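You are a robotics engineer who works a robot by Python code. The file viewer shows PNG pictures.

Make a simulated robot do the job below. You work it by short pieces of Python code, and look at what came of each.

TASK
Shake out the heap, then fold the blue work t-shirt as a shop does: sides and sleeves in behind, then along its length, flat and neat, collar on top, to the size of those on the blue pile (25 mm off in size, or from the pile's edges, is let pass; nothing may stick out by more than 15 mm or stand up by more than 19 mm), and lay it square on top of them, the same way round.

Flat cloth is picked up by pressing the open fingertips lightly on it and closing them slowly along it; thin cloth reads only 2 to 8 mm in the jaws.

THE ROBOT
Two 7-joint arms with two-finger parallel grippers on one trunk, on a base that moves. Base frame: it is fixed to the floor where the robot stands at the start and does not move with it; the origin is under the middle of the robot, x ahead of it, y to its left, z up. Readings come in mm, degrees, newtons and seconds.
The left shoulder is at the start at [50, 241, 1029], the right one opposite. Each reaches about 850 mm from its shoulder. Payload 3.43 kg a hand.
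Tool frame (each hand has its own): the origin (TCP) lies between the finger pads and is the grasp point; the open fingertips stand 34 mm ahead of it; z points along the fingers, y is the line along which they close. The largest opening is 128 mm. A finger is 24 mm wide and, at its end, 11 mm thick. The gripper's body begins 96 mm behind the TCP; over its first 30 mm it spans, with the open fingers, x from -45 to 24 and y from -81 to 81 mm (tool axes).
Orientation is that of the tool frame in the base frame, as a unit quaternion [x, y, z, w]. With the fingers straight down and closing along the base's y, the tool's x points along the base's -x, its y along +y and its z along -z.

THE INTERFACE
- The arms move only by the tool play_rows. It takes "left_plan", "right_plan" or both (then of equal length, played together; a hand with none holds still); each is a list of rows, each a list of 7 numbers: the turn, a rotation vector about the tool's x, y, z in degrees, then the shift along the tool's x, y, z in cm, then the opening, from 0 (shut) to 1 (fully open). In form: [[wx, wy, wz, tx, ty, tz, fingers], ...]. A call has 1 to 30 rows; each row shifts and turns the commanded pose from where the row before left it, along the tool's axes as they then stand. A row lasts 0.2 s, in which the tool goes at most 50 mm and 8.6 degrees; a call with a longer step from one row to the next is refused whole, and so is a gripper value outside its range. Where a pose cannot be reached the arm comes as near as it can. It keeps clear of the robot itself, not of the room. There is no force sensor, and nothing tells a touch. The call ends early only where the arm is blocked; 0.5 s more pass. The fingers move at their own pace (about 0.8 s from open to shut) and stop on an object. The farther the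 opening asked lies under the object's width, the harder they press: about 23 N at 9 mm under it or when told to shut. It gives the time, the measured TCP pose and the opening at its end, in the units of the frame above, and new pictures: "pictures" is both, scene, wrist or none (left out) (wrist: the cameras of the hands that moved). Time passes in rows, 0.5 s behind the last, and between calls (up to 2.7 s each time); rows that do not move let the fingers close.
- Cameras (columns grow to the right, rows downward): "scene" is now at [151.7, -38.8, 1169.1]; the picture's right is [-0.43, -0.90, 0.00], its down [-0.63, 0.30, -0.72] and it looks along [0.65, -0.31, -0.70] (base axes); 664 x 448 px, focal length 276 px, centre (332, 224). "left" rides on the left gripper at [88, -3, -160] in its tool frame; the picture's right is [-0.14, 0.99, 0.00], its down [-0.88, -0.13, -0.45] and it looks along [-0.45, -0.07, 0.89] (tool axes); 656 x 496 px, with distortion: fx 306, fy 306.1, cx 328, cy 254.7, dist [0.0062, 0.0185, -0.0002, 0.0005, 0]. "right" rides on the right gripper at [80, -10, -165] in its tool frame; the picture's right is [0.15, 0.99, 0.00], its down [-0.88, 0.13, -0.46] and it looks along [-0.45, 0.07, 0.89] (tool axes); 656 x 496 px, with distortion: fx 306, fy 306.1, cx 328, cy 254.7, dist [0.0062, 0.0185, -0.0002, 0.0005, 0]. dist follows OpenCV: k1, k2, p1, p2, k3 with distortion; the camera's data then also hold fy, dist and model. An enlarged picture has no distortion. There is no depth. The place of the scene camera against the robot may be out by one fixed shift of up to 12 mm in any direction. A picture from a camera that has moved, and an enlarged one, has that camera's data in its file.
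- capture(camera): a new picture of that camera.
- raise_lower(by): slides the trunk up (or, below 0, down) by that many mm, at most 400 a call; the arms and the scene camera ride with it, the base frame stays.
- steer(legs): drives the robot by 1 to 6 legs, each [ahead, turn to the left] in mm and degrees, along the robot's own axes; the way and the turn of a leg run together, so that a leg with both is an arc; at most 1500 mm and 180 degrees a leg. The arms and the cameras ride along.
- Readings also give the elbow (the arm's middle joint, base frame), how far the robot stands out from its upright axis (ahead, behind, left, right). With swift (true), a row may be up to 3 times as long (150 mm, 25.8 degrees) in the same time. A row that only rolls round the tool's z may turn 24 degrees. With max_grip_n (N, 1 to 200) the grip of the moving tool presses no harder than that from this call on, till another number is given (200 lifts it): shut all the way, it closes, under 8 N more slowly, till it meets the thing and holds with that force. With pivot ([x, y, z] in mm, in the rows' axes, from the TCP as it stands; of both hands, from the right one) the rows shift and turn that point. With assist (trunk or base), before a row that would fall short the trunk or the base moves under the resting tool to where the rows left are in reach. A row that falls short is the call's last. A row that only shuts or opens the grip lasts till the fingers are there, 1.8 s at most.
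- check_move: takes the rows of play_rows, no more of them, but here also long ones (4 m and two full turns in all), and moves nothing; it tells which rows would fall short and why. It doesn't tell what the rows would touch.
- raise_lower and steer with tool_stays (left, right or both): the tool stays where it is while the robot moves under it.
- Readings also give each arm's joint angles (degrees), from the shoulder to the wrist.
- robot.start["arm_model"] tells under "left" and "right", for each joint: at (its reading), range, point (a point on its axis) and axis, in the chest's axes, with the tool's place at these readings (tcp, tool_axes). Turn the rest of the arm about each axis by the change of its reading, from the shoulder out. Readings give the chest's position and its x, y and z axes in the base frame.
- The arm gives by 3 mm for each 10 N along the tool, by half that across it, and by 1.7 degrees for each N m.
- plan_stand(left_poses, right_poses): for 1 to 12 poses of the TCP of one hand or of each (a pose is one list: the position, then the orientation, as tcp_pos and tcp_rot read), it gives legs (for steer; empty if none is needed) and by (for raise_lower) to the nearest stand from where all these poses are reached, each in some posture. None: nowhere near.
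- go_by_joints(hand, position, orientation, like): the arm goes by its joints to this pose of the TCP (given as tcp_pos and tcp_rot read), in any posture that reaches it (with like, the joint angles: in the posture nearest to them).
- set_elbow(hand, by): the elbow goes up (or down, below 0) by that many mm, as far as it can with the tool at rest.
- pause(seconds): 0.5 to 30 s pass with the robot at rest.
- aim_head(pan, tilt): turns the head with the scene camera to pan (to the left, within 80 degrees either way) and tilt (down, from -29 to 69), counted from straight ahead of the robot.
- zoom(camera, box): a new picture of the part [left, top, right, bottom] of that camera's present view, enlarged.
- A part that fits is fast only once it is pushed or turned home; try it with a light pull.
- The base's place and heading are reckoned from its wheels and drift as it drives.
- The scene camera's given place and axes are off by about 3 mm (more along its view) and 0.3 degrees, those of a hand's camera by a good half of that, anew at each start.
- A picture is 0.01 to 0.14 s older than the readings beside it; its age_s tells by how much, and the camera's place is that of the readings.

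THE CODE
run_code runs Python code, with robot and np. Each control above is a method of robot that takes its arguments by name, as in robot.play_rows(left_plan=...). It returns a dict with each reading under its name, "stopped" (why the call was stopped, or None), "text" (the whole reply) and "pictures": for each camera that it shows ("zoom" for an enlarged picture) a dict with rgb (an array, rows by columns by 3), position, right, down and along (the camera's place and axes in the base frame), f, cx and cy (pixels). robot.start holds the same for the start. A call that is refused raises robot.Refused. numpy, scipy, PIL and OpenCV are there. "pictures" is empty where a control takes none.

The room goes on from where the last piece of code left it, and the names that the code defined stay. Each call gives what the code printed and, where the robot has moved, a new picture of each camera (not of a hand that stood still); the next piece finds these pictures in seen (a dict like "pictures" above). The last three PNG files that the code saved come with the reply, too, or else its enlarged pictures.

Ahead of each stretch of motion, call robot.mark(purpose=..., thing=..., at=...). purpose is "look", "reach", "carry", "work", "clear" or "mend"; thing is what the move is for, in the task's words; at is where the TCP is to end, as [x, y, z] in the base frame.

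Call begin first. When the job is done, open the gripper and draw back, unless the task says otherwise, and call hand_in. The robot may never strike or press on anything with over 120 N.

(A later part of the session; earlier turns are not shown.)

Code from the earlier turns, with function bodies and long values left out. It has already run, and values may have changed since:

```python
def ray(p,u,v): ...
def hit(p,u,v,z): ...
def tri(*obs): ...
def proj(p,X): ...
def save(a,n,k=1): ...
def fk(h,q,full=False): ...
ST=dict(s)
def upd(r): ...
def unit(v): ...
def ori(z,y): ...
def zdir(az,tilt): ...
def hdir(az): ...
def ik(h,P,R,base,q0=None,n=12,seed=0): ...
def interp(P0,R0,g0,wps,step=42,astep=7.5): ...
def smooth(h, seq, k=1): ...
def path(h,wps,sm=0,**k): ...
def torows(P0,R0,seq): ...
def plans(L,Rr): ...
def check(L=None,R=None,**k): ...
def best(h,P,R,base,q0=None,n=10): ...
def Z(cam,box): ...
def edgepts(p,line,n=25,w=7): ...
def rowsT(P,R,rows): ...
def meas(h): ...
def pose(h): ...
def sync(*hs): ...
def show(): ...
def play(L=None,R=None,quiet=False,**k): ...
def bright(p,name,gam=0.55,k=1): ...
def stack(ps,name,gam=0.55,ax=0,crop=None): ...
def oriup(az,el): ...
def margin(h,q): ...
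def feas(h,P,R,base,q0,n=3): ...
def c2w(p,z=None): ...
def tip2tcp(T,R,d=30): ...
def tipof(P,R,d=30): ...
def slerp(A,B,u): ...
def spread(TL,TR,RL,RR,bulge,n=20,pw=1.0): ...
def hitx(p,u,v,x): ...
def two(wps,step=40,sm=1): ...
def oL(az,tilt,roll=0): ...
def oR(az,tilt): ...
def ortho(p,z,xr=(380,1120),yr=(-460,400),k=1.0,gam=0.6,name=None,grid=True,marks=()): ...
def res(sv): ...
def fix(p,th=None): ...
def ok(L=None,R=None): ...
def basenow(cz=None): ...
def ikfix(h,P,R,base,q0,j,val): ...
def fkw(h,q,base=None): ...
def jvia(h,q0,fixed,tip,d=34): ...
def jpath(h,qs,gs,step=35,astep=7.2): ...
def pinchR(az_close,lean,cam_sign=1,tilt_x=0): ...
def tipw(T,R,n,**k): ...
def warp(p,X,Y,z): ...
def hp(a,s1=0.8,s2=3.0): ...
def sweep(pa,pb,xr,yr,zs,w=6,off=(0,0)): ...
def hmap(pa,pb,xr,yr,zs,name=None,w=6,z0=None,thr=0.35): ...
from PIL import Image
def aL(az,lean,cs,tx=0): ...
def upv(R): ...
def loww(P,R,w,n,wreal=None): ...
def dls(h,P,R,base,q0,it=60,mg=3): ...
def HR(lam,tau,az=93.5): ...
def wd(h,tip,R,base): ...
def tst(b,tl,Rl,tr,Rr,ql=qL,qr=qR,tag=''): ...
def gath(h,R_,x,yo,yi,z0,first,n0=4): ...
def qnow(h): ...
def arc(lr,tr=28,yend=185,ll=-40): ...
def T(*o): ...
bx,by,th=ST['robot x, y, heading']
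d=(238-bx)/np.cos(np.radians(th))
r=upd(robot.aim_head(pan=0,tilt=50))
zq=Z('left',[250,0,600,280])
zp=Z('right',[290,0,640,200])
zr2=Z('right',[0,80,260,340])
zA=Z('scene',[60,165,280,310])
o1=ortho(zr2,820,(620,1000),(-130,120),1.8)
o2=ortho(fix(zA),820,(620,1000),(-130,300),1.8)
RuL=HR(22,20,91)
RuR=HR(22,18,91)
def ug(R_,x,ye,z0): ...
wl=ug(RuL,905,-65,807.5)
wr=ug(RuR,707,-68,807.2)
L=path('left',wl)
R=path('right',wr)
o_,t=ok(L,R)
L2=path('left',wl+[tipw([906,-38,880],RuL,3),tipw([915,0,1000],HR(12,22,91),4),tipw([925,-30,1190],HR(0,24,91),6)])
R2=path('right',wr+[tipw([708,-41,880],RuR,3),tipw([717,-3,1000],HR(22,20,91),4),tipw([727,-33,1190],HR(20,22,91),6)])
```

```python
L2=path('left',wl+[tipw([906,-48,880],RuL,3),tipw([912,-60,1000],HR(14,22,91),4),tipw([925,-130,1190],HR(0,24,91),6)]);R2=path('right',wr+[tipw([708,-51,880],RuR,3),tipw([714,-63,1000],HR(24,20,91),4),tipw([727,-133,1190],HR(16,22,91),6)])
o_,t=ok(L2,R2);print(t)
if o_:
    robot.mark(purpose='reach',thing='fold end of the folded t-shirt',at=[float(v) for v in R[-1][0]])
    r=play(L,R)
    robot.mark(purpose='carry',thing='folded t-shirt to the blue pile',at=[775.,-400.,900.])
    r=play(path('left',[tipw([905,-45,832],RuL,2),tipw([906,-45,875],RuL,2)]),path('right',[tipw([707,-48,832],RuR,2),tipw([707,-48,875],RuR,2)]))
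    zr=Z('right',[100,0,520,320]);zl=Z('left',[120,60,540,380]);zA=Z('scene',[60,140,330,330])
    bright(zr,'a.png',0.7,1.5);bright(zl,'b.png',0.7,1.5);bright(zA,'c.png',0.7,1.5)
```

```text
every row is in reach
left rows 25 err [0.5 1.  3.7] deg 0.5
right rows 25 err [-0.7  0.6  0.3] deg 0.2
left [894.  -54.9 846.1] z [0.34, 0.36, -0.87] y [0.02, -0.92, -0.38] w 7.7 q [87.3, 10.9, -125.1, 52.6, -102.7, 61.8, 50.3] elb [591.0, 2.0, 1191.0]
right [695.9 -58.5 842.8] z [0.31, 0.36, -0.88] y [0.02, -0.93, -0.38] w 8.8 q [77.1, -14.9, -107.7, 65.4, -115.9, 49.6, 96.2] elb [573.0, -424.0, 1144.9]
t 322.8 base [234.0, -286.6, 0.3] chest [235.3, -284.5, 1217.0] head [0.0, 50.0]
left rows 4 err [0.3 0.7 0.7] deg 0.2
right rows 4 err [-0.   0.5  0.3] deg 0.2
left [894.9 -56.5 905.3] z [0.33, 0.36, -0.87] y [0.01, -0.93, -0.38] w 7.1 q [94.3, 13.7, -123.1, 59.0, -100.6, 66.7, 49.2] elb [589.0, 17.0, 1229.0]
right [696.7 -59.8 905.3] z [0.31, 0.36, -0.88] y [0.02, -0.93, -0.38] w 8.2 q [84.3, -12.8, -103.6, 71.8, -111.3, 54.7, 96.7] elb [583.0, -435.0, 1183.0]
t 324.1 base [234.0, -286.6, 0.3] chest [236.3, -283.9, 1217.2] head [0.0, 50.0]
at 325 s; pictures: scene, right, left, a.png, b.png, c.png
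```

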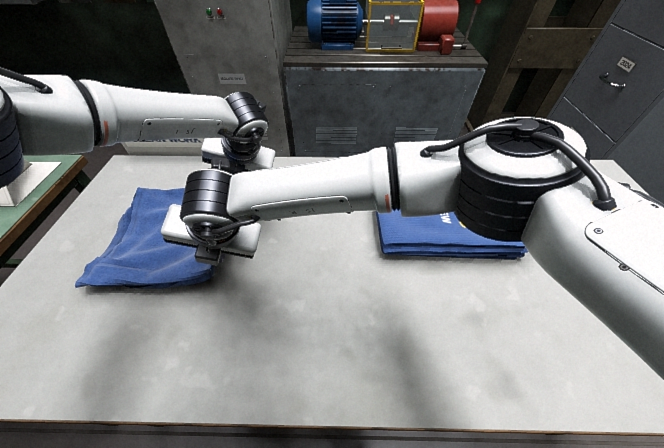

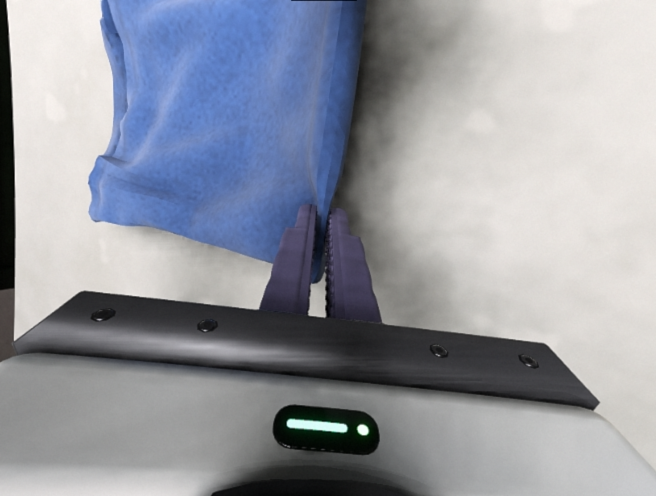

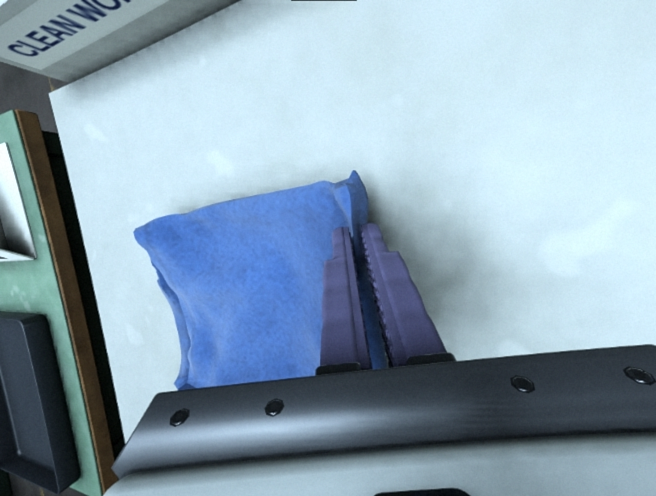

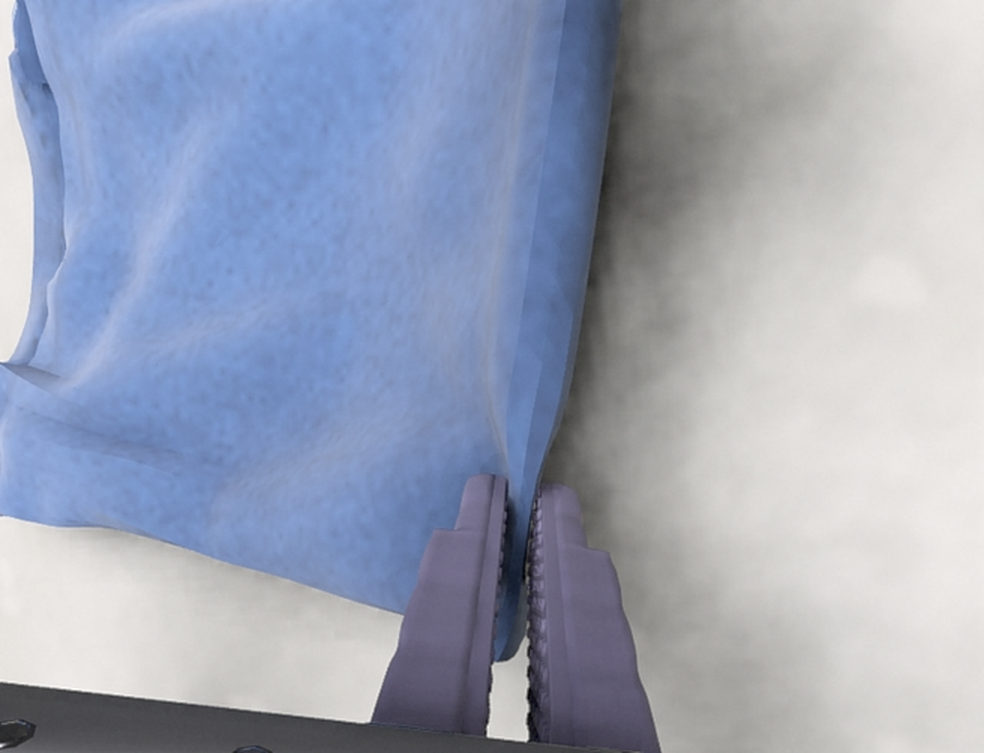

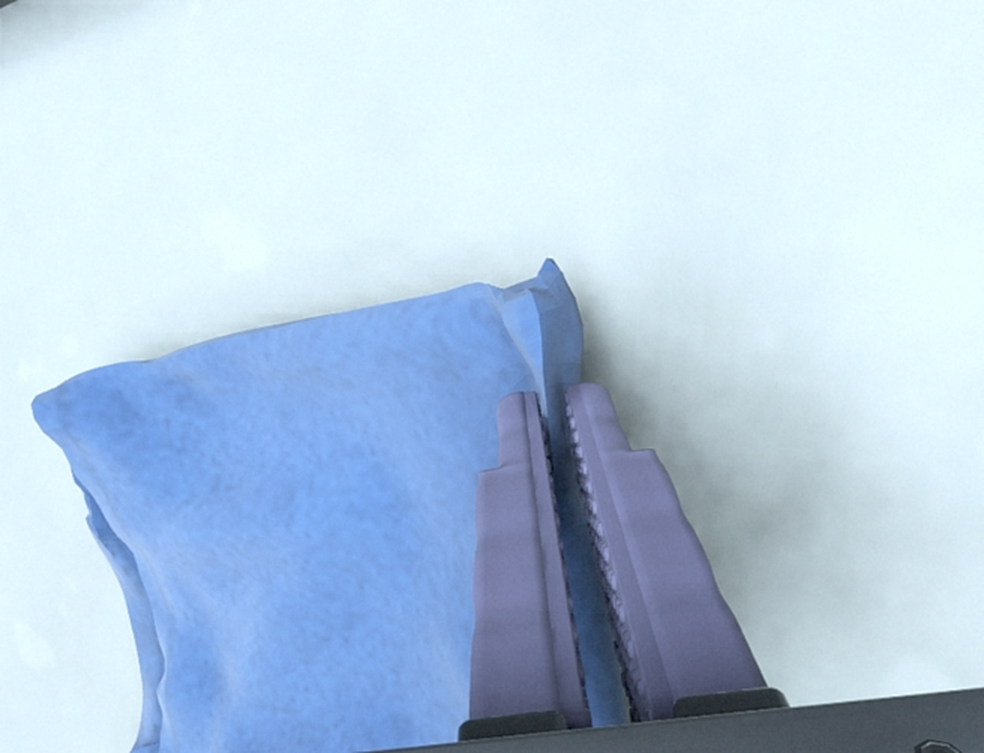

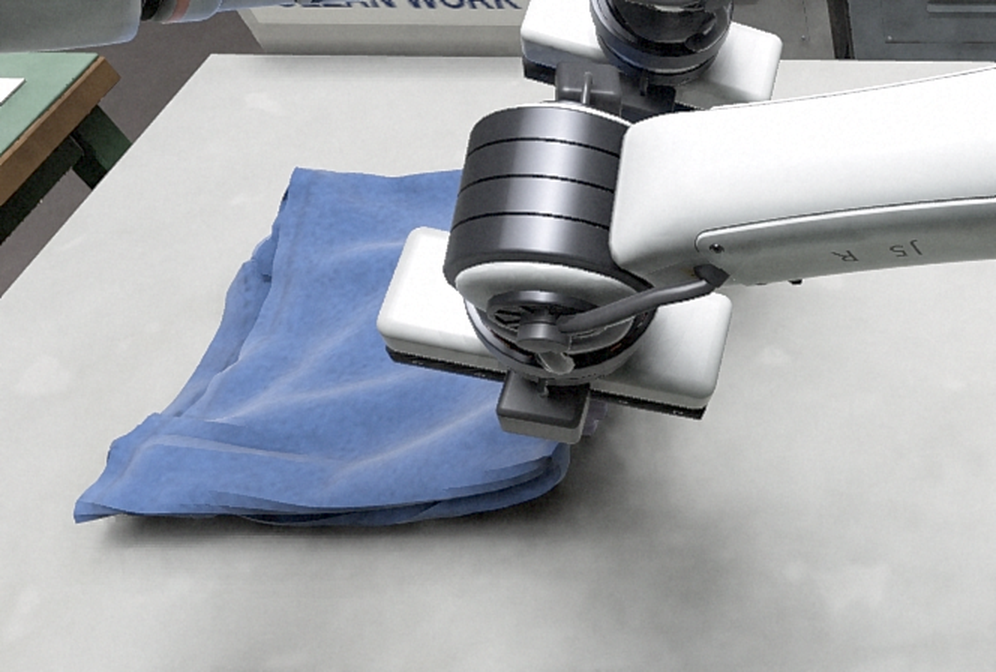

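```python
def pair(c,az,lamL,lamR,tL,tR,n,half=99):
    d=hdir(az);c=np.array(c,float)
    return tipw(c+half*d,HR(lamL,tL,90+az),n),tipw(c-half*d,HR(lamR,tR,90+az),n)
def pp(ws,sm=1):
    a=[pair(*w) for w in ws];return path('left',[x[0] for x in a],sm=sm),path('right',[x[1] for x in a],sm=sm)
L,R=pp([([808,-48,960],1,16,24,21,19,3),([812,-55,1060],3,8,22,22,20,4),([820,-70,1135],8,0,16,23,21,4),([845,-120,1200],20,-10,4,24,22,5),([850,-130,1215],24,-14,0,24,22,3)])
o_,t=ok(L,R);print(t)
if o_:
    r=play(L,R)
    r=upd(robot.aim_head(pan=8,tilt=35))
    zA=Z('scene',[130,60,480,400]);bright(zA,'c.png',0.6,1.6)
    zr=Z('right',[100,0,520,320]);zl=Z('left',[120,60,540,380]);bright(zr,'a.png',0.7,1.3);bright(zl,'b.png',0.7,1.3)
```

```text
every row is in reach
left rows 19 err [0.5 0.1 0.7] deg 0.2
right rows 19 err [ 1.2  1.5 -0.3] deg 0.4
left [ 925.3  -88.4 1245.8] z [0.46, -0.03, -0.89] y [0.4, -0.89, 0.24] w 7.0 q [118.4, 16.1, -102.3, 42.0, -78.4, 81.8, 52.1] elb [553.0, 27.0, 1358.0]
right [ 749.1 -173.9 1246.2] z [0.34, 0.15, -0.93] y [0.41, -0.91, 0.0] w 8.0 q [117.2, -6.5, -80.1, 57.8, -85.2, 93.7, 43.4] elb [558.0, -468.0, 1361.0]
t 329.2 base [234.0, -286.6, 0.3] chest [236.3, -284.0, 1217.5] head [0.0, 50.0]
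at 330 s; pictures: scene, right, left, c.png, a.png, b.png
```

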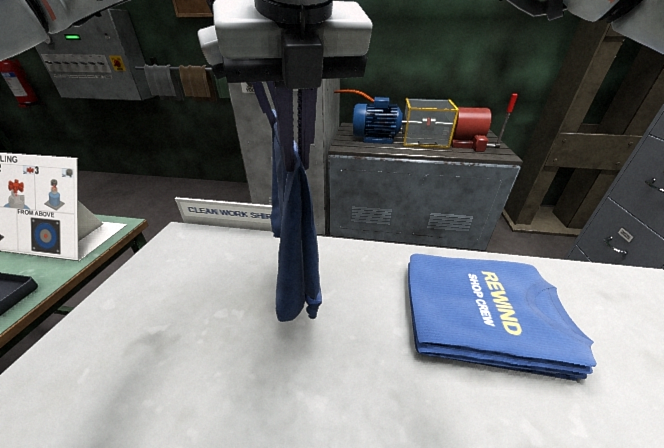

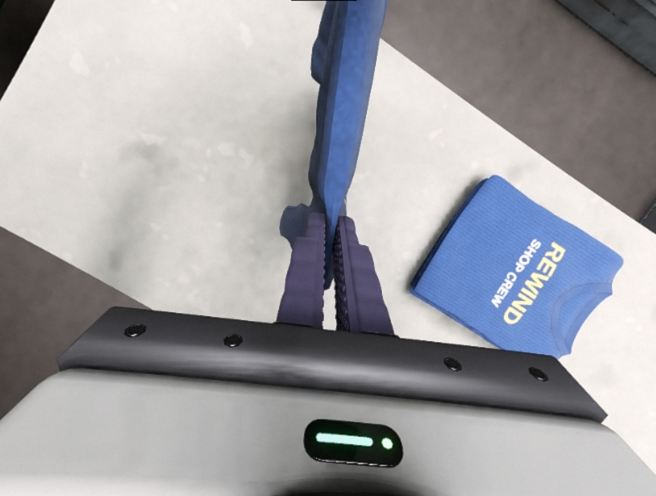

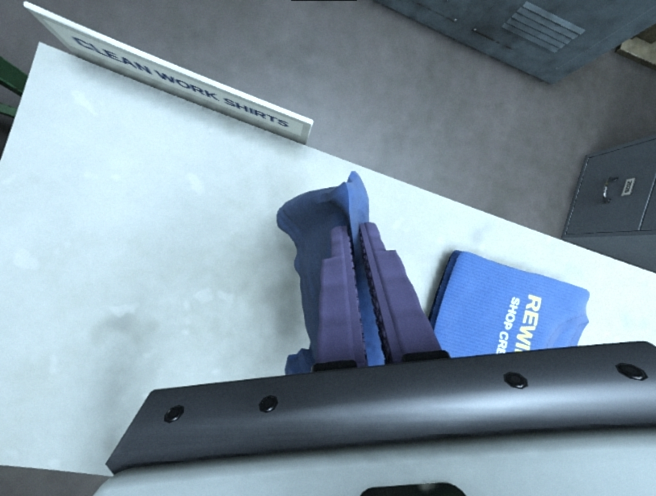

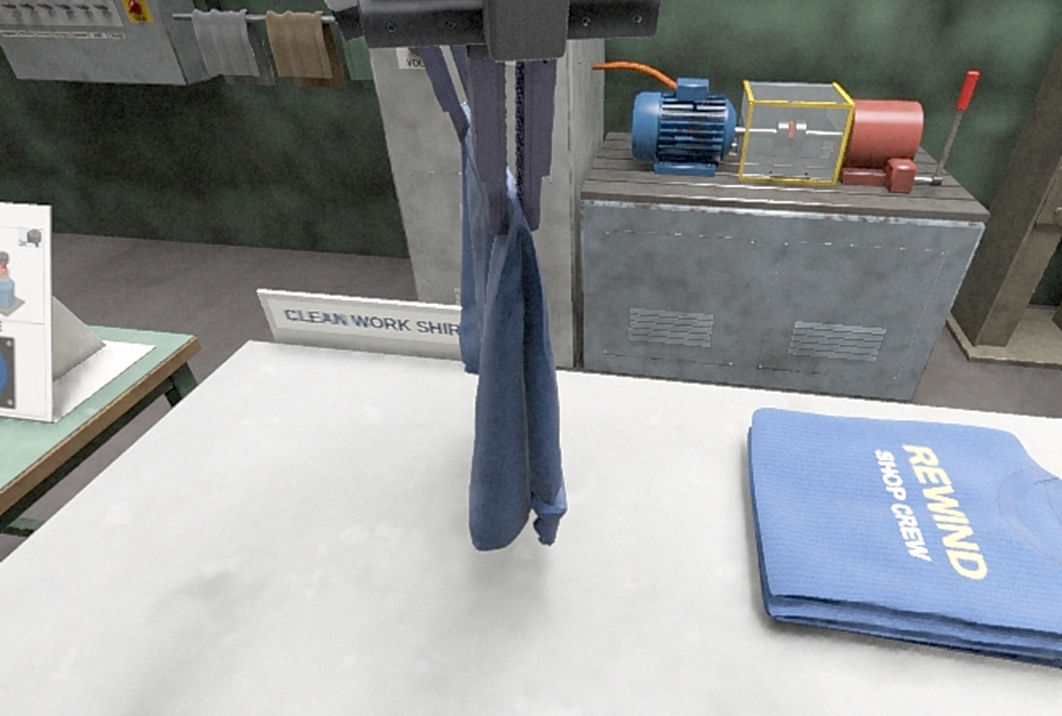

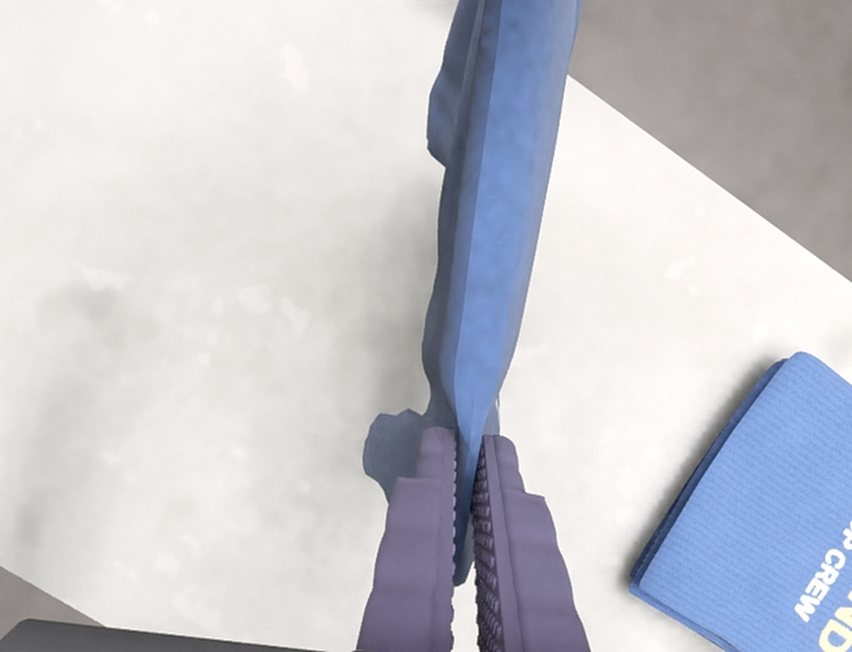

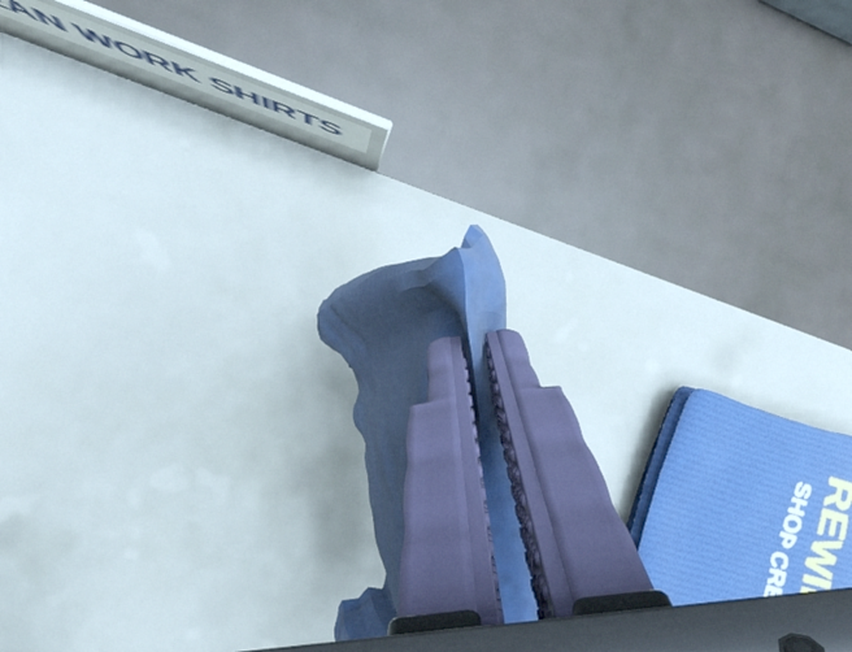

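```python
sA=fix(zA)
def onplane(p,u,v,P0,n):
    o,d=ray(p,u,v);return o+d*((np.array(P0)-o)@n)/(d@n)
for nm,uv in(('hem',(497,550)),('shoulder',(547,545)),('U top',(510,172))):
    print(nm,[onplane(sA,uv[0]/1.6,uv[1]/1.6,np.array([850,-130,0])-s*hdir(24),hdir(24)).round() for s in(130,142)])
print('far hem',onplane(sA,468/1.6,372/1.6,np.array([850,-130,0])+140*hdir(24),hdir(24)).round())
ql,qr=qnow('left'),qnow('right')
for th in(-44,-47,-50):
    for tL,tR,lL,lR in((28,24,-45,-30),(31,26,-48,-35)):
        tst((236,-284,th,1218),[984,-760,1190],HR(lL,tL,90),[786,-760,1190],HR(lR,tR,90),ql,qr)
```

```text
hem [array([ 712., -141.,  922.]), array([ 701., -145.,  939.])]
shoulder [array([ 731., -182.,  913.]), array([ 719., -185.,  929.])]
U top [array([ 728., -175., 1260.]), array([ 716., -179., 1264.])]
far hem [960. -33. 922.]
 (236, -284, -44, 1218) L 15 627 [102  -2 -96   5 -78  50  58] R 7 618 [ 110  -20  -90   17 -103   77  -13]
 (236, -284, -44, 1218) L 2 614 [102   0 -98   7 -81  46  66] R 0 602 [ 110  -16  -95   27 -104   75   -7]
 (236, -284, -47, 1218) L 3 615 [104   4 -98   7 -79  51  62] R 18 630 [ 110  -20  -90   21 -103   75  -11]
 (236, -284, -47, 1218) L 0 601 [ 105   13 -103   29  -87   45   80] R 8 614 [ 109  -20  -90   24 -108   74   -9]
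 (236, -284, -50, 1218) L 0 603 [ 106   17 -102   27  -84   50   74] R 30 641 [ 110  -20  -90   26 -103   73   -9]
 (236, -284, -50, 1218) L 0 589 [ 108   21 -106   39  -91   44   87] R 20 625 [ 109  -20  -90   29 -108   72   -7]
at 330 s; pictures: none, as the robot has not moved
```

```python
r=upd(robot.steer(legs=[[8,-45.5]]));print(r['stopped']);sync();show()
for lL,lR,tL,tR,y,z in((-45,-30,30,26,-760,1195),(-48,-38,32,29,-760,1195),(-50,-42,34,32,-765,1190)):
    L,R=pp([([860,-680,1210],-10,(lL-14)/2,lR/2,(tL+24)/2,(tR+22)/2,4),([885,y,z],0,lL,lR,tL,tR,5),([885,y,1135],0,lL,lR,tL,tR,3)])
    print(ok(L,R)[1][:260])
```

```text
STOPPED: stopped in leg 1: the robot was blocked (the scanner: something stands in the base's way); the commanded pose is now the measured one
stopped in leg 1: the robot was blocked (the scanner: something stands in the base's way); the commanded pose is now the measured one
left [ 887.4 -598.8 1246. ] z [0.32, -0.33, -0.89] y [-0.29, -0.93, 0.24] w 6.6 q [118.4, 16.1, -102.3, 42.0, -78.5, 81.8, 52.2] elb [686.0, -265.0, 1358.0]
right [ 698.9 -545.7 1246.3] z [0.35, -0.11, -0.93] y [-0.3, -0.95, 0.0] w 7.8 q [117.2, -6.4, -80.1, 57.9, -85.2, 93.7, 43.3] elb [360.0, -638.0, 1361.0]
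t 337.1 base [240.7, -283.5, -41.2] chest [243.1, -286.3, 1217.5] head [8.1, 35.1]
left hand would fall short: row 3, 4 (row 3: the arm is stretched; short by 9.0 mm and 1.0 degrees; no clear posture reaches the last pose from here; it does with the base 100.0 mm ahead and 0.0 to the left; with assist the robot looks for a place from which t
left hand would fall short: row 4 (row 4: joint 4 at its end (1 is at the shoulder); short by 13.0 mm and 2.0 degrees; another posture of the arm reaches the last pose; with assist the robot looks for a place from which the rows are in reach)
every row is in reach
at 337 s; pictures: scene, right, left
```

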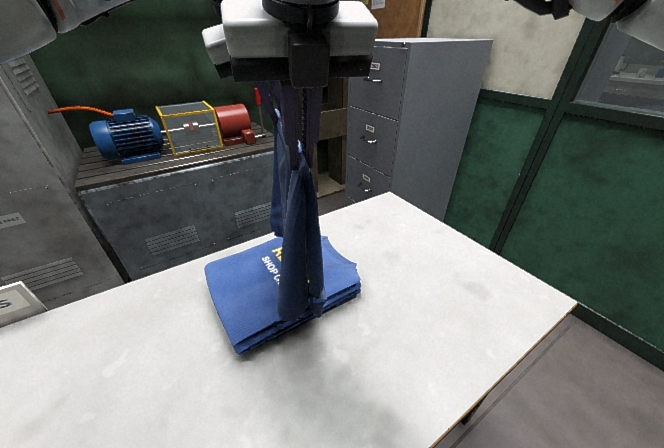

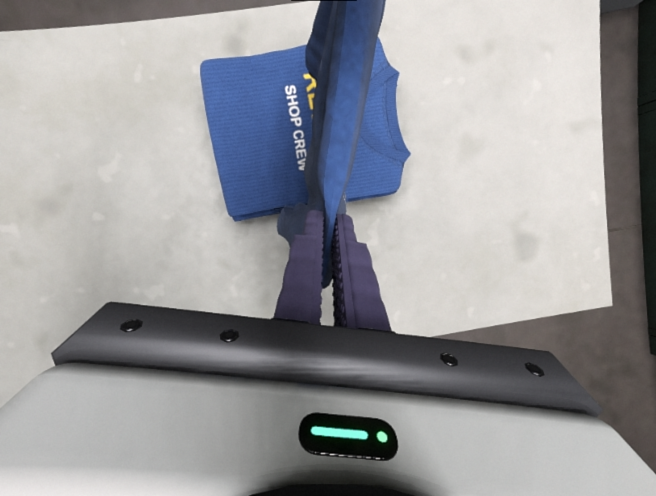

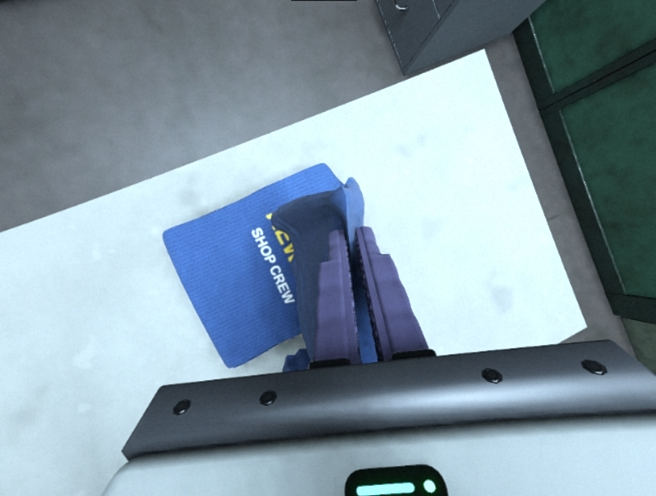

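```python
best_=None
for lL,lR,tL,tR,y in((-52,-42,33,30,-775),(-55,-45,35,31,-780),(-50,-42,34,30,-768),(-50,-42,34,32,-765)):
    L,R=pp([([850,-660,1212],-9,-32,-21,30,27,4),([878,-745,1200],-2,lL+4,lR+4,tL,tR,4),([885,y,1180],0,lL,lR,tL,tR,3),([885,y,1150],0,lL,lR,tL,tR,3)])
    o_,t=ok(L,R);print(y,t[:160])
    if o_ and (best_ is None or y<best_[0][4]): best_=((lL,lR,tL,tR,y),L,R)
print(best_[0])
```

```text
-775 every row is in reach
-780 every row is in reach
-768 every row is in reach
-765 every row is in reach
(-55, -45, 35, 31, -780)
at 337 s; pictures: scene
```

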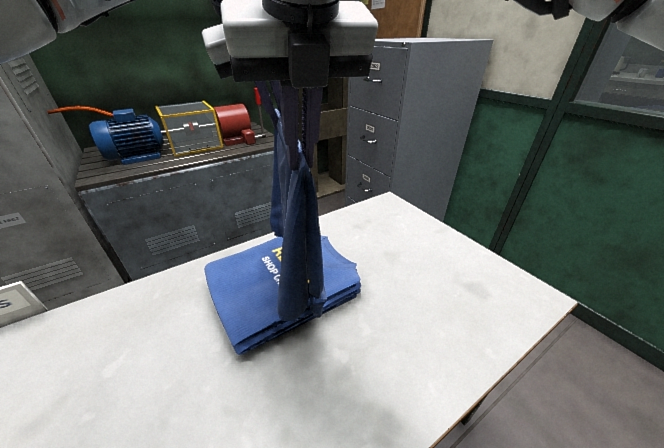

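```python
lL,lR,tL,tR,y=-50,-42,33.5,30,-766
L,R=pp([([850,-660,1212],-9,-32,-21,30,27,4),([878,-742,1202],-2,lL+4,lR+4,tL,tR,4),([885,y,1182],0,lL,lR,tL,tR,3),([885,y,1155],0,lL,lR,tL,tR,3)])
o_,t=ok(L,R);print(t)
if o_:
    r=play(L,R)
    zA=Z('scene',[190,90,470,370]);bright(zA,'c.png',0.6,1.6)
    zr=Z('right',[100,0,520,320]);zl=Z('left',[120,60,540,380]);bright(zr,'a.png',0.7,1.3);bright(zl,'b.png',0.7,1.3)
```

```text
every row is in reach
left rows 14 err [-0.2  0.3  0.3] deg 0.2
right rows 14 err [ 0.3  0.3 -0.1] deg 0.2
left [ 965.  -744.  1173.5] z [0.55, -0.64, -0.53] y [-0.0, -0.64, 0.77] w 6.6 q [99.9, 1.9, -102.5, 19.7, -88.0, 38.6, 80.3] elb [664.0, -348.0, 1267.0]
right [ 769.3 -746.  1176.8] z [0.5, -0.58, -0.64] y [-0.0, -0.74, 0.67] w 7.7 q [110.1, -1.1, -102.4, 58.5, -113.7, 71.4, 12.5] elb [358.0, -674.0, 1320.0]
t 340.5 base [240.7, -283.5, -41.2] chest [243.2, -286.3, 1217.5] head [8.1, 35.1]
at 342 s; pictures: scene, right, left, c.png, a.png, b.png
```

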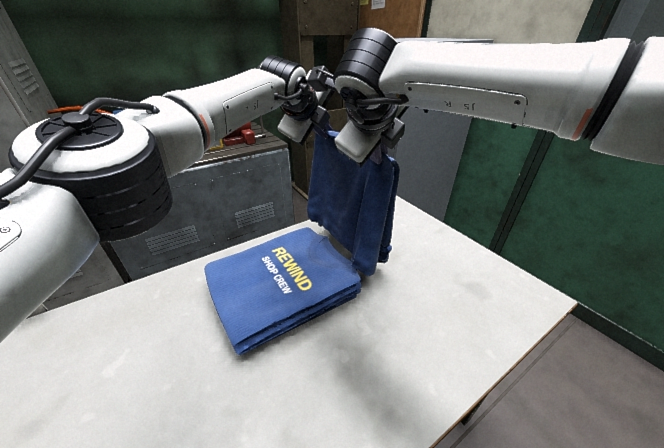

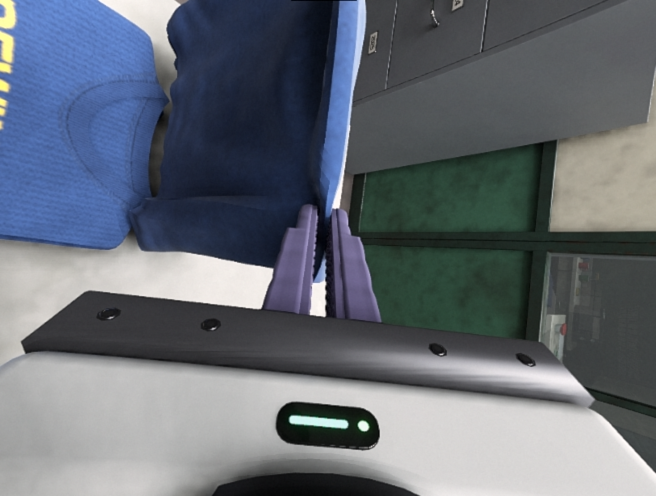

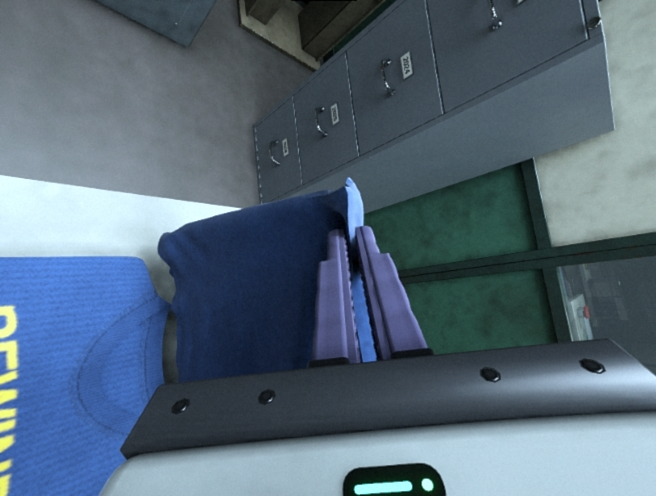

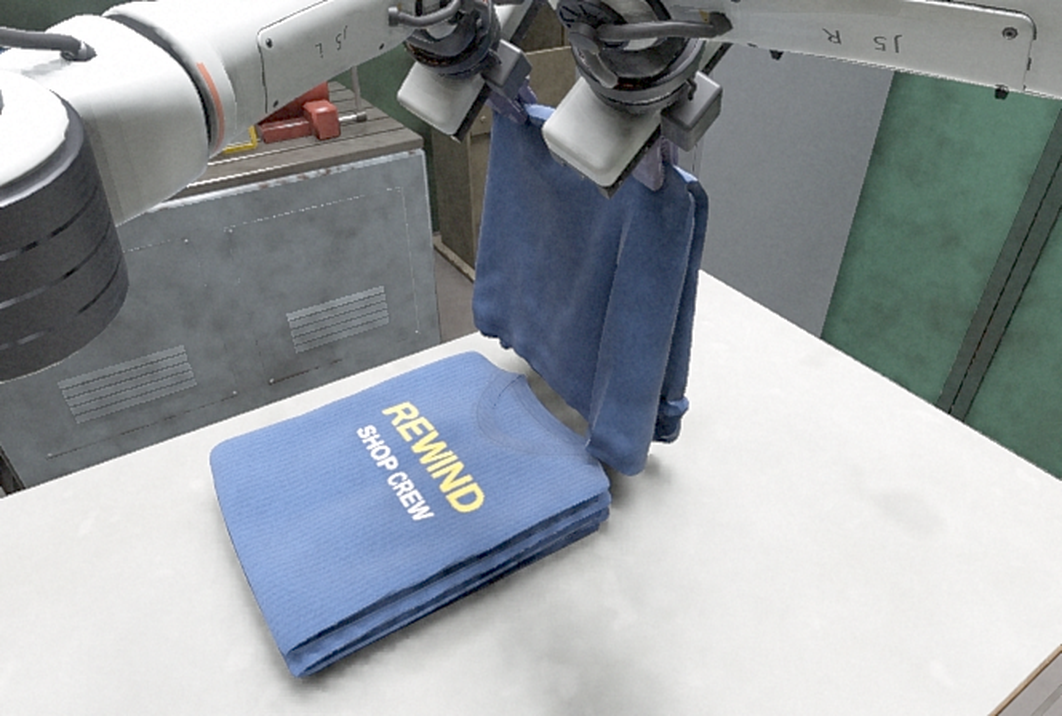

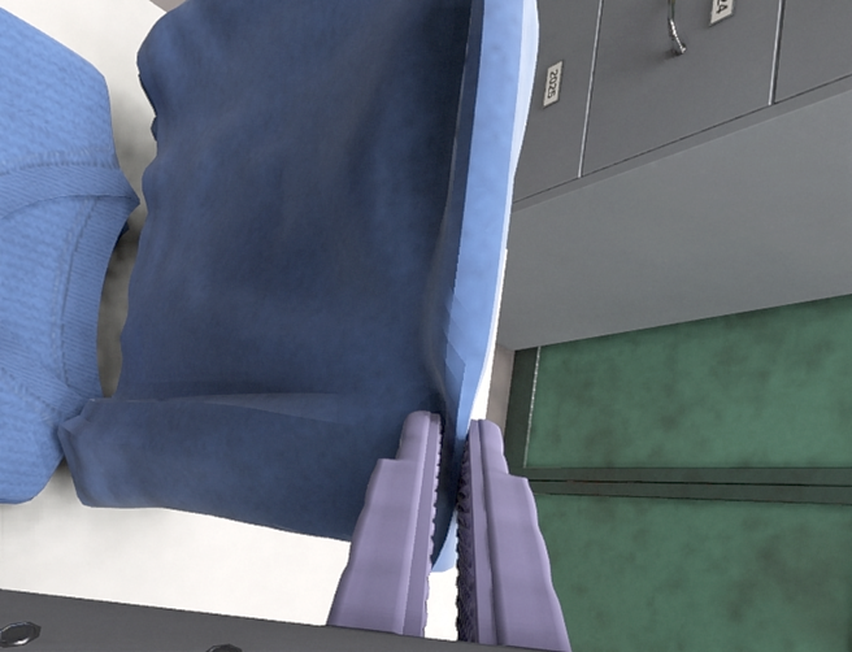

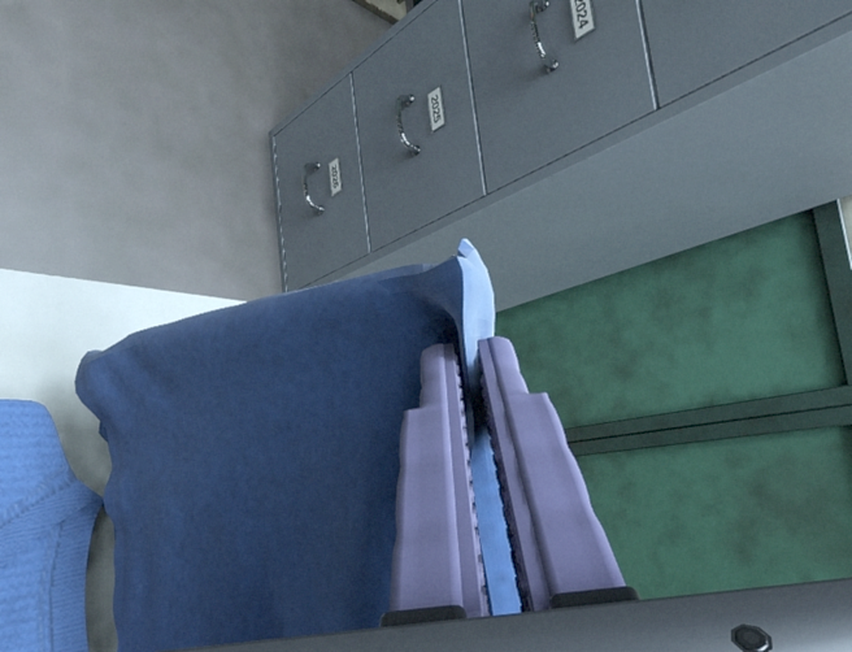

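```python
sA=fix(zA)
print('near corner',T((sA,1.6,632,473),(zr,1.3,85,505)))
print('ridge end',T((sA,1.6,588,447),(zr,1.3,60,428)))
print('far corner',T((zl,1.3,80,368),(zr,1.3,140,55)),T((sA,1.6,478,330),(zr,1.3,140,65)))
print('pile neck far',T((zl,1.3,103,503),(zr,1.3,138,205)),T((sA,1.6,523,375),(zr,1.3,138,205)))
o1=ortho(zl,856,(720,1060),(-830,-560),1.7);o2=ortho(zr,856,(720,1060),(-830,-560),1.7)
Image.fromarray(np.hstack([o1,o2])).save('a.png')
for th in(-41,-25,-13,-10):
    for y,z,lL,lR in((-620,1020,-45,-25),(-580,985,-45,-22)):
        tst((243,-286,th,1218),[984,y,z],HR(lL,33,90),[786,y,z],HR(lR,28,90),qnow('left'),qnow('right'))
```

```text
near corner (array([ 749., -742.,  860.]), [1.6, 1.6])
ridge end (array([ 793., -719.,  872.]), [1.7, 1.7])
far corner (array([1042., -732.,  862.]), [2.2, 2.2]) (array([1022., -724.,  884.]), [1.3, 1.3])
pile neck far (array([ 956., -749.,  844.]), [0.9, 0.9]) (array([ 953., -745.,  850.]), [0.8, 0.8])
 (243, -286, -41, 1218) L 0 514 [ 103   34 -121   73 -119   30  121] R 0 537 [ 100   -8 -101   64 -112   72   32]
 (243, -286, -41, 1218) L 0 494 [ 101   41 -121   80 -130   28  129] R 0 537 [  97  -11 -102   65 -113   70   36]
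 (243, -286, -25, 1218) L 0 582 [  93    5 -110   43  -96   28   90] R 0 473 [ 103   15 -104   86 -114   77   44]
 (243, -286, -25, 1218) L 0 561 [  94   13 -115   54 -105   24  101] R 0 474 [ 100   11 -105   86 -115   76   50]
 (243, -286, -13, 1218) L 20 633 [ 86 -20 -90  12 -89  31  57] R 0 422 [ 106   33 -107  100 -115   82   51]
 (243, -286, -13, 1218) L 0 612 [ 83 -19 -93   8 -78  30  46] R 0 424 [ 102   28 -107  100 -117   80   58]
 (243, -286, -10, 1218) L 33 645 [ 85 -20 -90  17 -93  30  61] R 0 409 [ 107   37 -108  103 -116   83   53]
 (243, -286, -10, 1218) L 12 624 [ 82 -20 -90  11 -85  29  50] R 0 411 [ 103   33 -108  103 -117   81   59]
at 342 s; pictures: a.png
```

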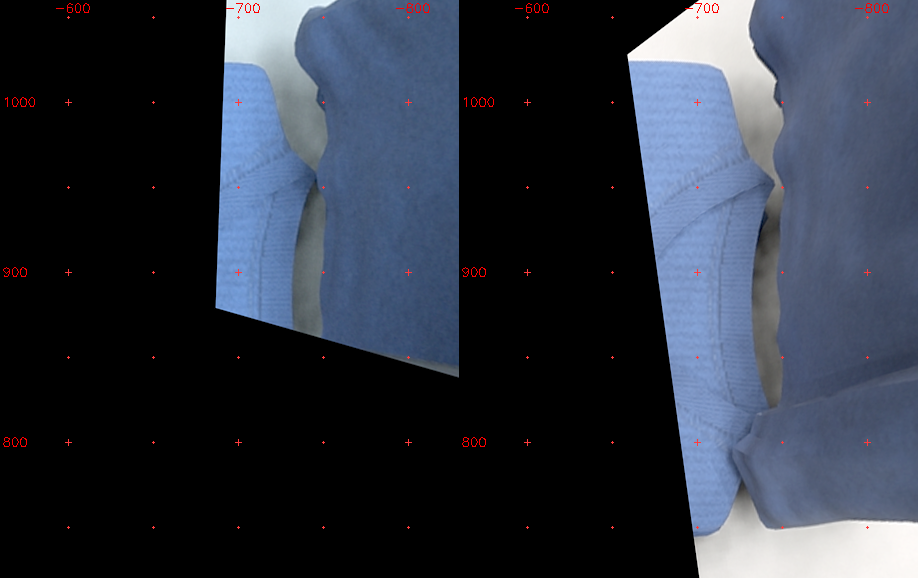

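```python
L,R=pp([([883,-738,1134],0,-48,-38,33,30,3),([882,-660,1072],0,-46,-28,33,29,5),([882,-562,988],0,-44,-20,33,28,6)])
o_,t=ok(L,R);print(t)
if o_:
    r=play(L,R)
    zA=Z('scene',[190,130,470,390]);bright(zA,'c.png',0.6,1.6)
    zr=Z('right',[140,0,620,340]);zl=Z('left',[120,60,600,380]);bright(zr,'a.png',0.7,1.3);bright(zl,'b.png',0.7,1.3)
```

```text
every row is in reach
left rows 14 err [-0.4  0.1 -0.4] deg 0.5
right rows 14 err [ 0.7 -0.1 -0.2] deg 0.1
left [ 962.1 -542.1 1008.1] z [0.55, -0.59, -0.6] y [-0.0, -0.71, 0.7] w 6.6 q [101.4, 44.9, -120.3, 84.2, -130.9, 29.8, 127.2] elb [748.0, -134.0, 1253.0]
right [ 767.7 -551.8 1016. ] z [0.47, -0.3, -0.83] y [0.0, -0.94, 0.34] w 7.7 q [96.8, -12.3, -100.4, 64.8, -111.7, 71.0, 37.2] elb [401.0, -633.0, 1249.0]
t 344.9 base [240.7, -283.5, -41.2] chest [242.9, -286.4, 1217.1] head [8.1, 35.1]
at 345 s; pictures: scene, right, left, c.png, a.png, b.png
```

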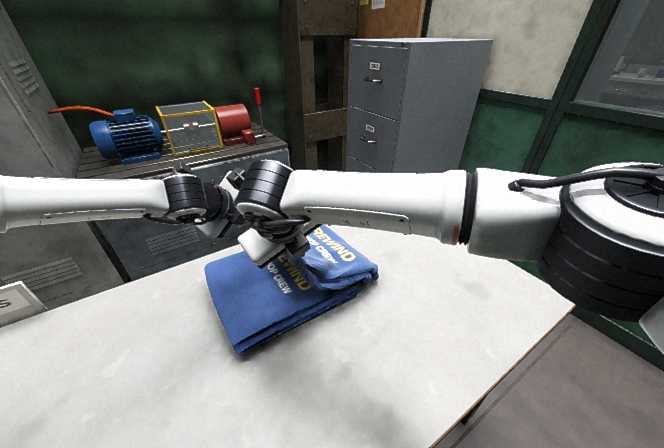

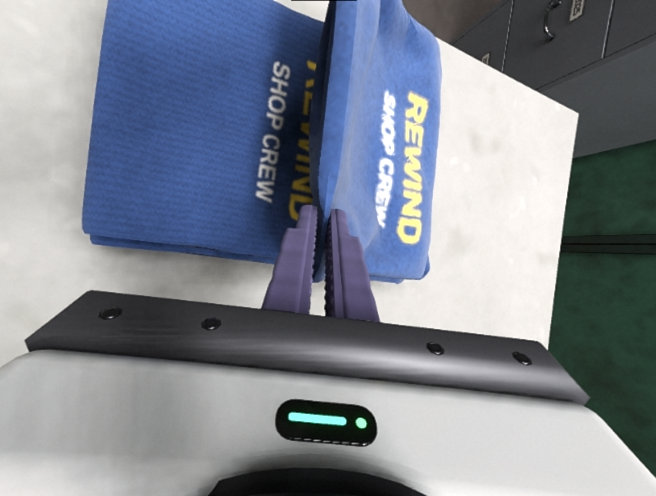

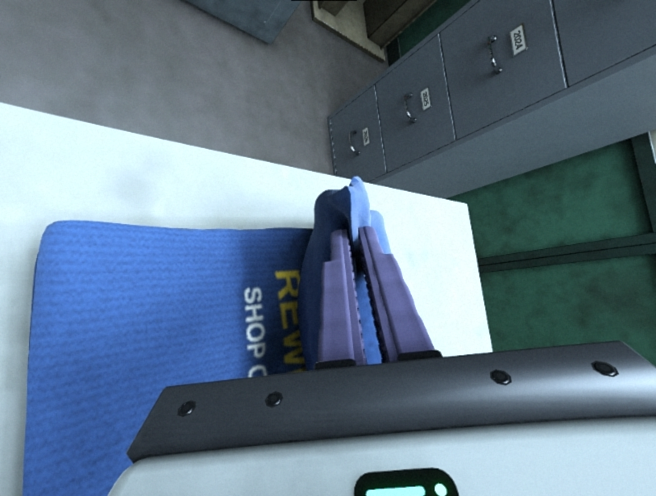

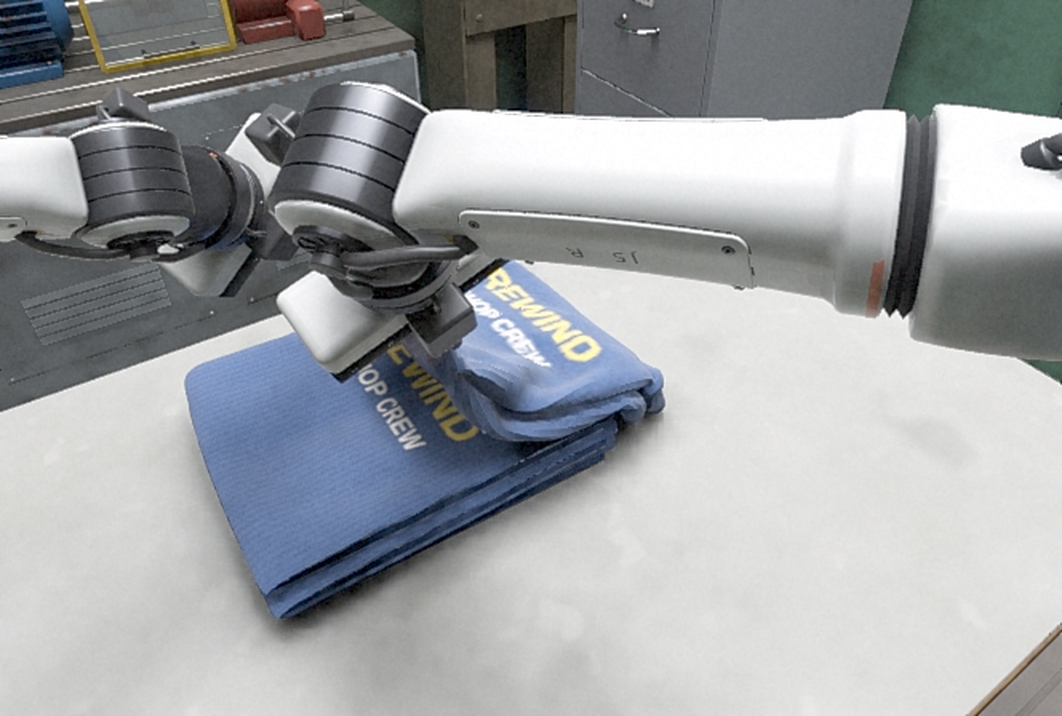

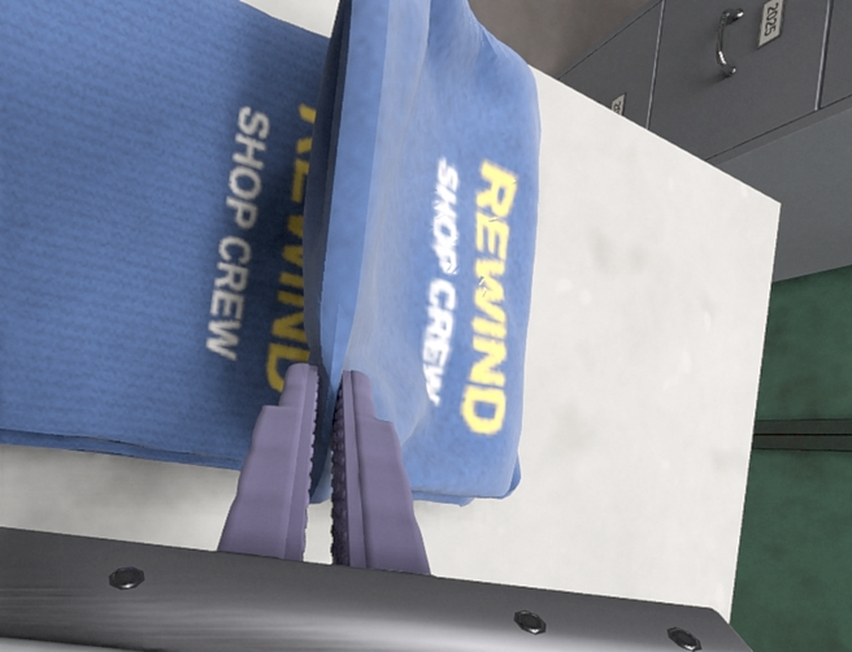

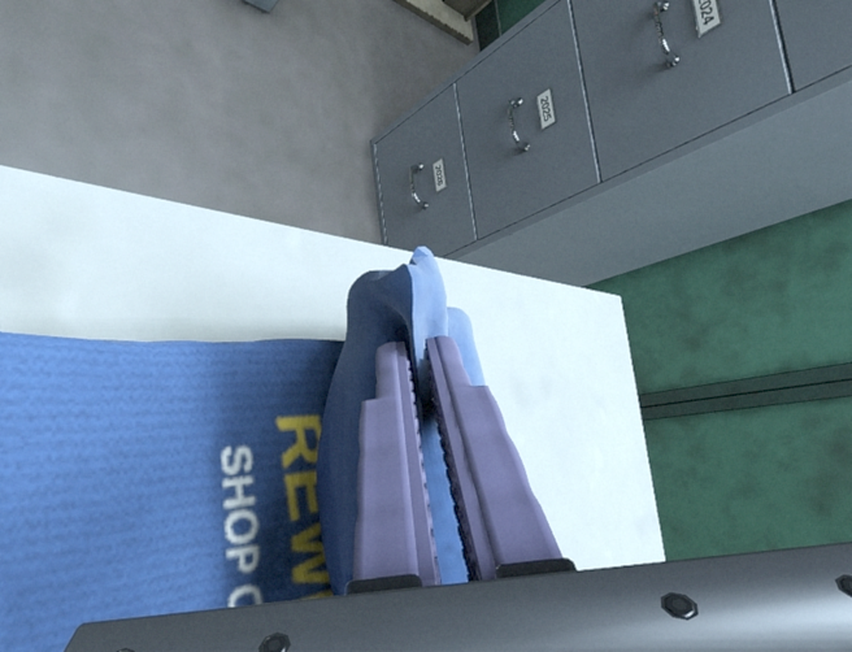

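```python
r=upd(robot.steer(legs=[[0,25]],tool_stays='both'));print(r['stopped']);print(meas('left')[0]-pose('left')[0],meas('right')[0]-pose('right')[0]);sync();show()
r=upd(robot.aim_head(pan=-4,tilt=44))
for lR,tR,tL in((-45,24,26),(-40,24,26),(-35,22,24)):
    L,R=pp([([882,-500,942],0,-45,(lR-20)/2,31,27,4),([882,-452,898],0,-45,lR,28,25,4),([882,-420,877],0,-45,lR,tL,tR,3)])
    print(ok(L,R)[1][:200])
zr=Z('right',[40,0,520,340]);zl=Z('left',[0,160,480,480])
o1=ortho(zl,856,(720,1060),(-640,-360),1.7);o2=ortho(zr,856,(720,1060),(-640,-360),1.7)
Image.fromarray(np.hstack([o1,o2])).save('a.png')
```

```text
None
[ 0.7  3.  -0.2] [1.4 2.2 0.1]
left [ 963.2 -539.2 1008.3] z [0.55, -0.58, -0.6] y [0.01, -0.72, 0.69] w 6.6 q [90.2, 0.1, -109.7, 41.2, -91.5, 25.5, 81.1] elb [651.0, -172.0, 1211.0]
right [ 768.4 -549.5 1016.3] z [0.47, -0.3, -0.83] y [0.0, -0.94, 0.34] w 7.7 q [101.6, 22.6, -105.5, 96.6, -115.3, 79.0, 57.3] elb [474.0, -709.0, 1271.0]
t 349.6 base [243.4, -287.9, -16.1] chest [243.0, -286.4, 1217.2] head [8.1, 35.1]
right hand would fall short: row 11 (row 11: the arm would meet the robot's body; short by 13.0 mm and 0.0 degrees; the last pose is in reach with the trunk moved by -50.0 mm; with assist the robot lo
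every row is in reach
every row is in reach
at 351 s; pictures: scene, left, a.png
```

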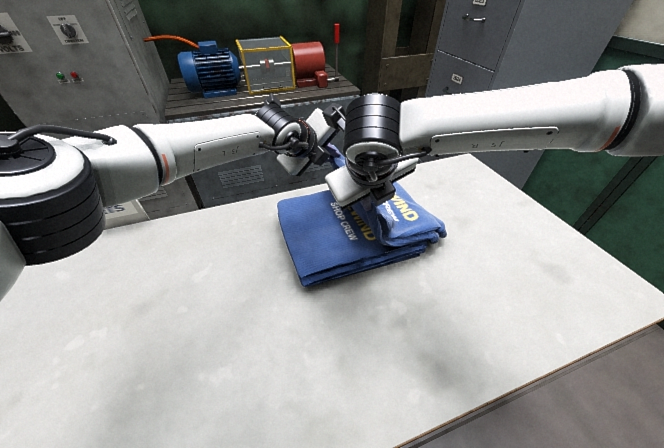

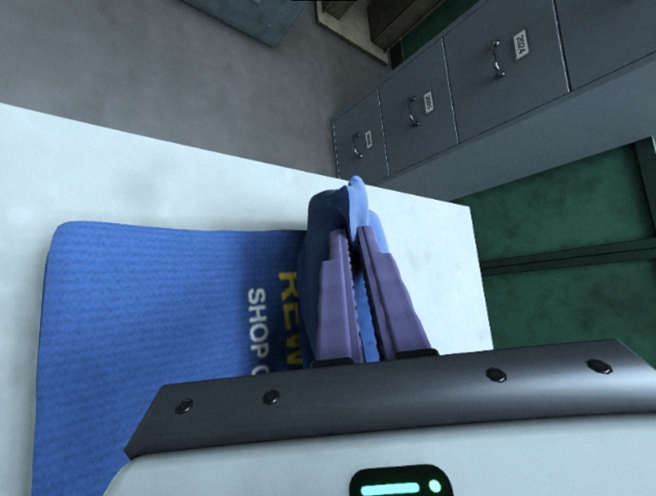

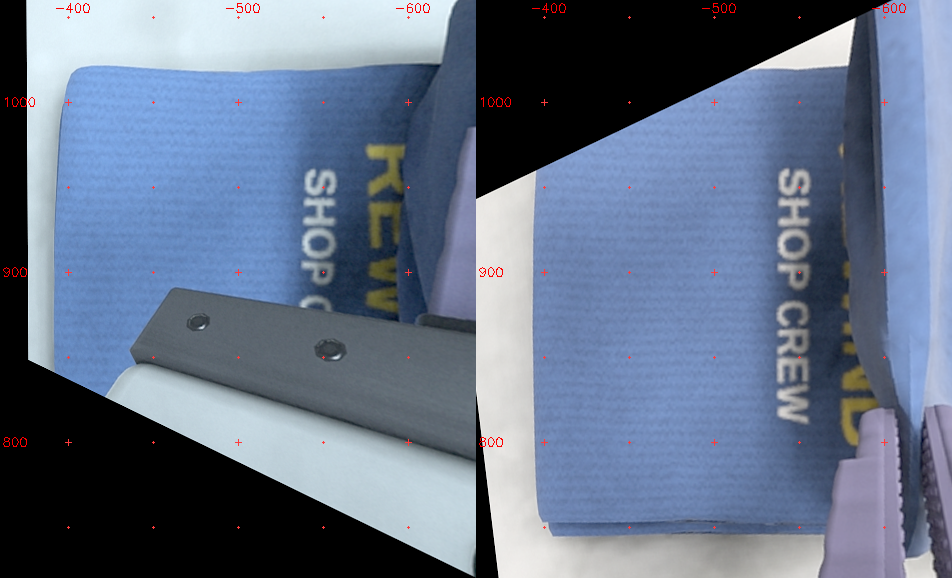

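```python
L,R=pp([([883,-495,950],0,-45,-28,31,27,4),([883,-447,908],0,-45,-37,28,25,4),([883,-424,882],0,-45,-39,26,23,3)])
o_,t=ok(L,R);print(t)
if o_:
    r=play(L,R)
    zA=Z('scene',[260,150,480,330]);bright(zA,'c.png',0.6,1.6)
    zr=Z('right',[240,0,656,340]);zl=Z('left',[260,100,656,400]);bright(zr,'a.png',0.7,1.4);bright(zl,'b.png',0.7,1.4)
```

```text
every row is in reach
left rows 11 err [-0.4  0.2 -0.1] deg 0.4
right rows 11 err [-0.2  0.   0.3] deg 0.1
left [ 966.7 -402.2  903.5] z [0.44, -0.64, -0.63] y [0.0, -0.7, 0.71] w 6.6 q [77.2, 22.5, -99.7, 54.1, -77.8, 21.2, 49.8] elb [660.0, -51.0, 1149.0]
right [ 770.5 -404.3  906.6] z [0.39, -0.58, -0.71] y [-0.0, -0.78, 0.63] w 7.7 q [86.3, -17.8, -115.5, 61.6, -119.2, 91.6, 61.7] elb [532.0, -504.1, 1190.0]
t 353.5 base [243.4, -287.9, -16.1] chest [242.9, -286.2, 1217.2] head [-4.0, 44.1]
at 354 s; pictures: scene, right, left, c.png, a.png, b.png
```

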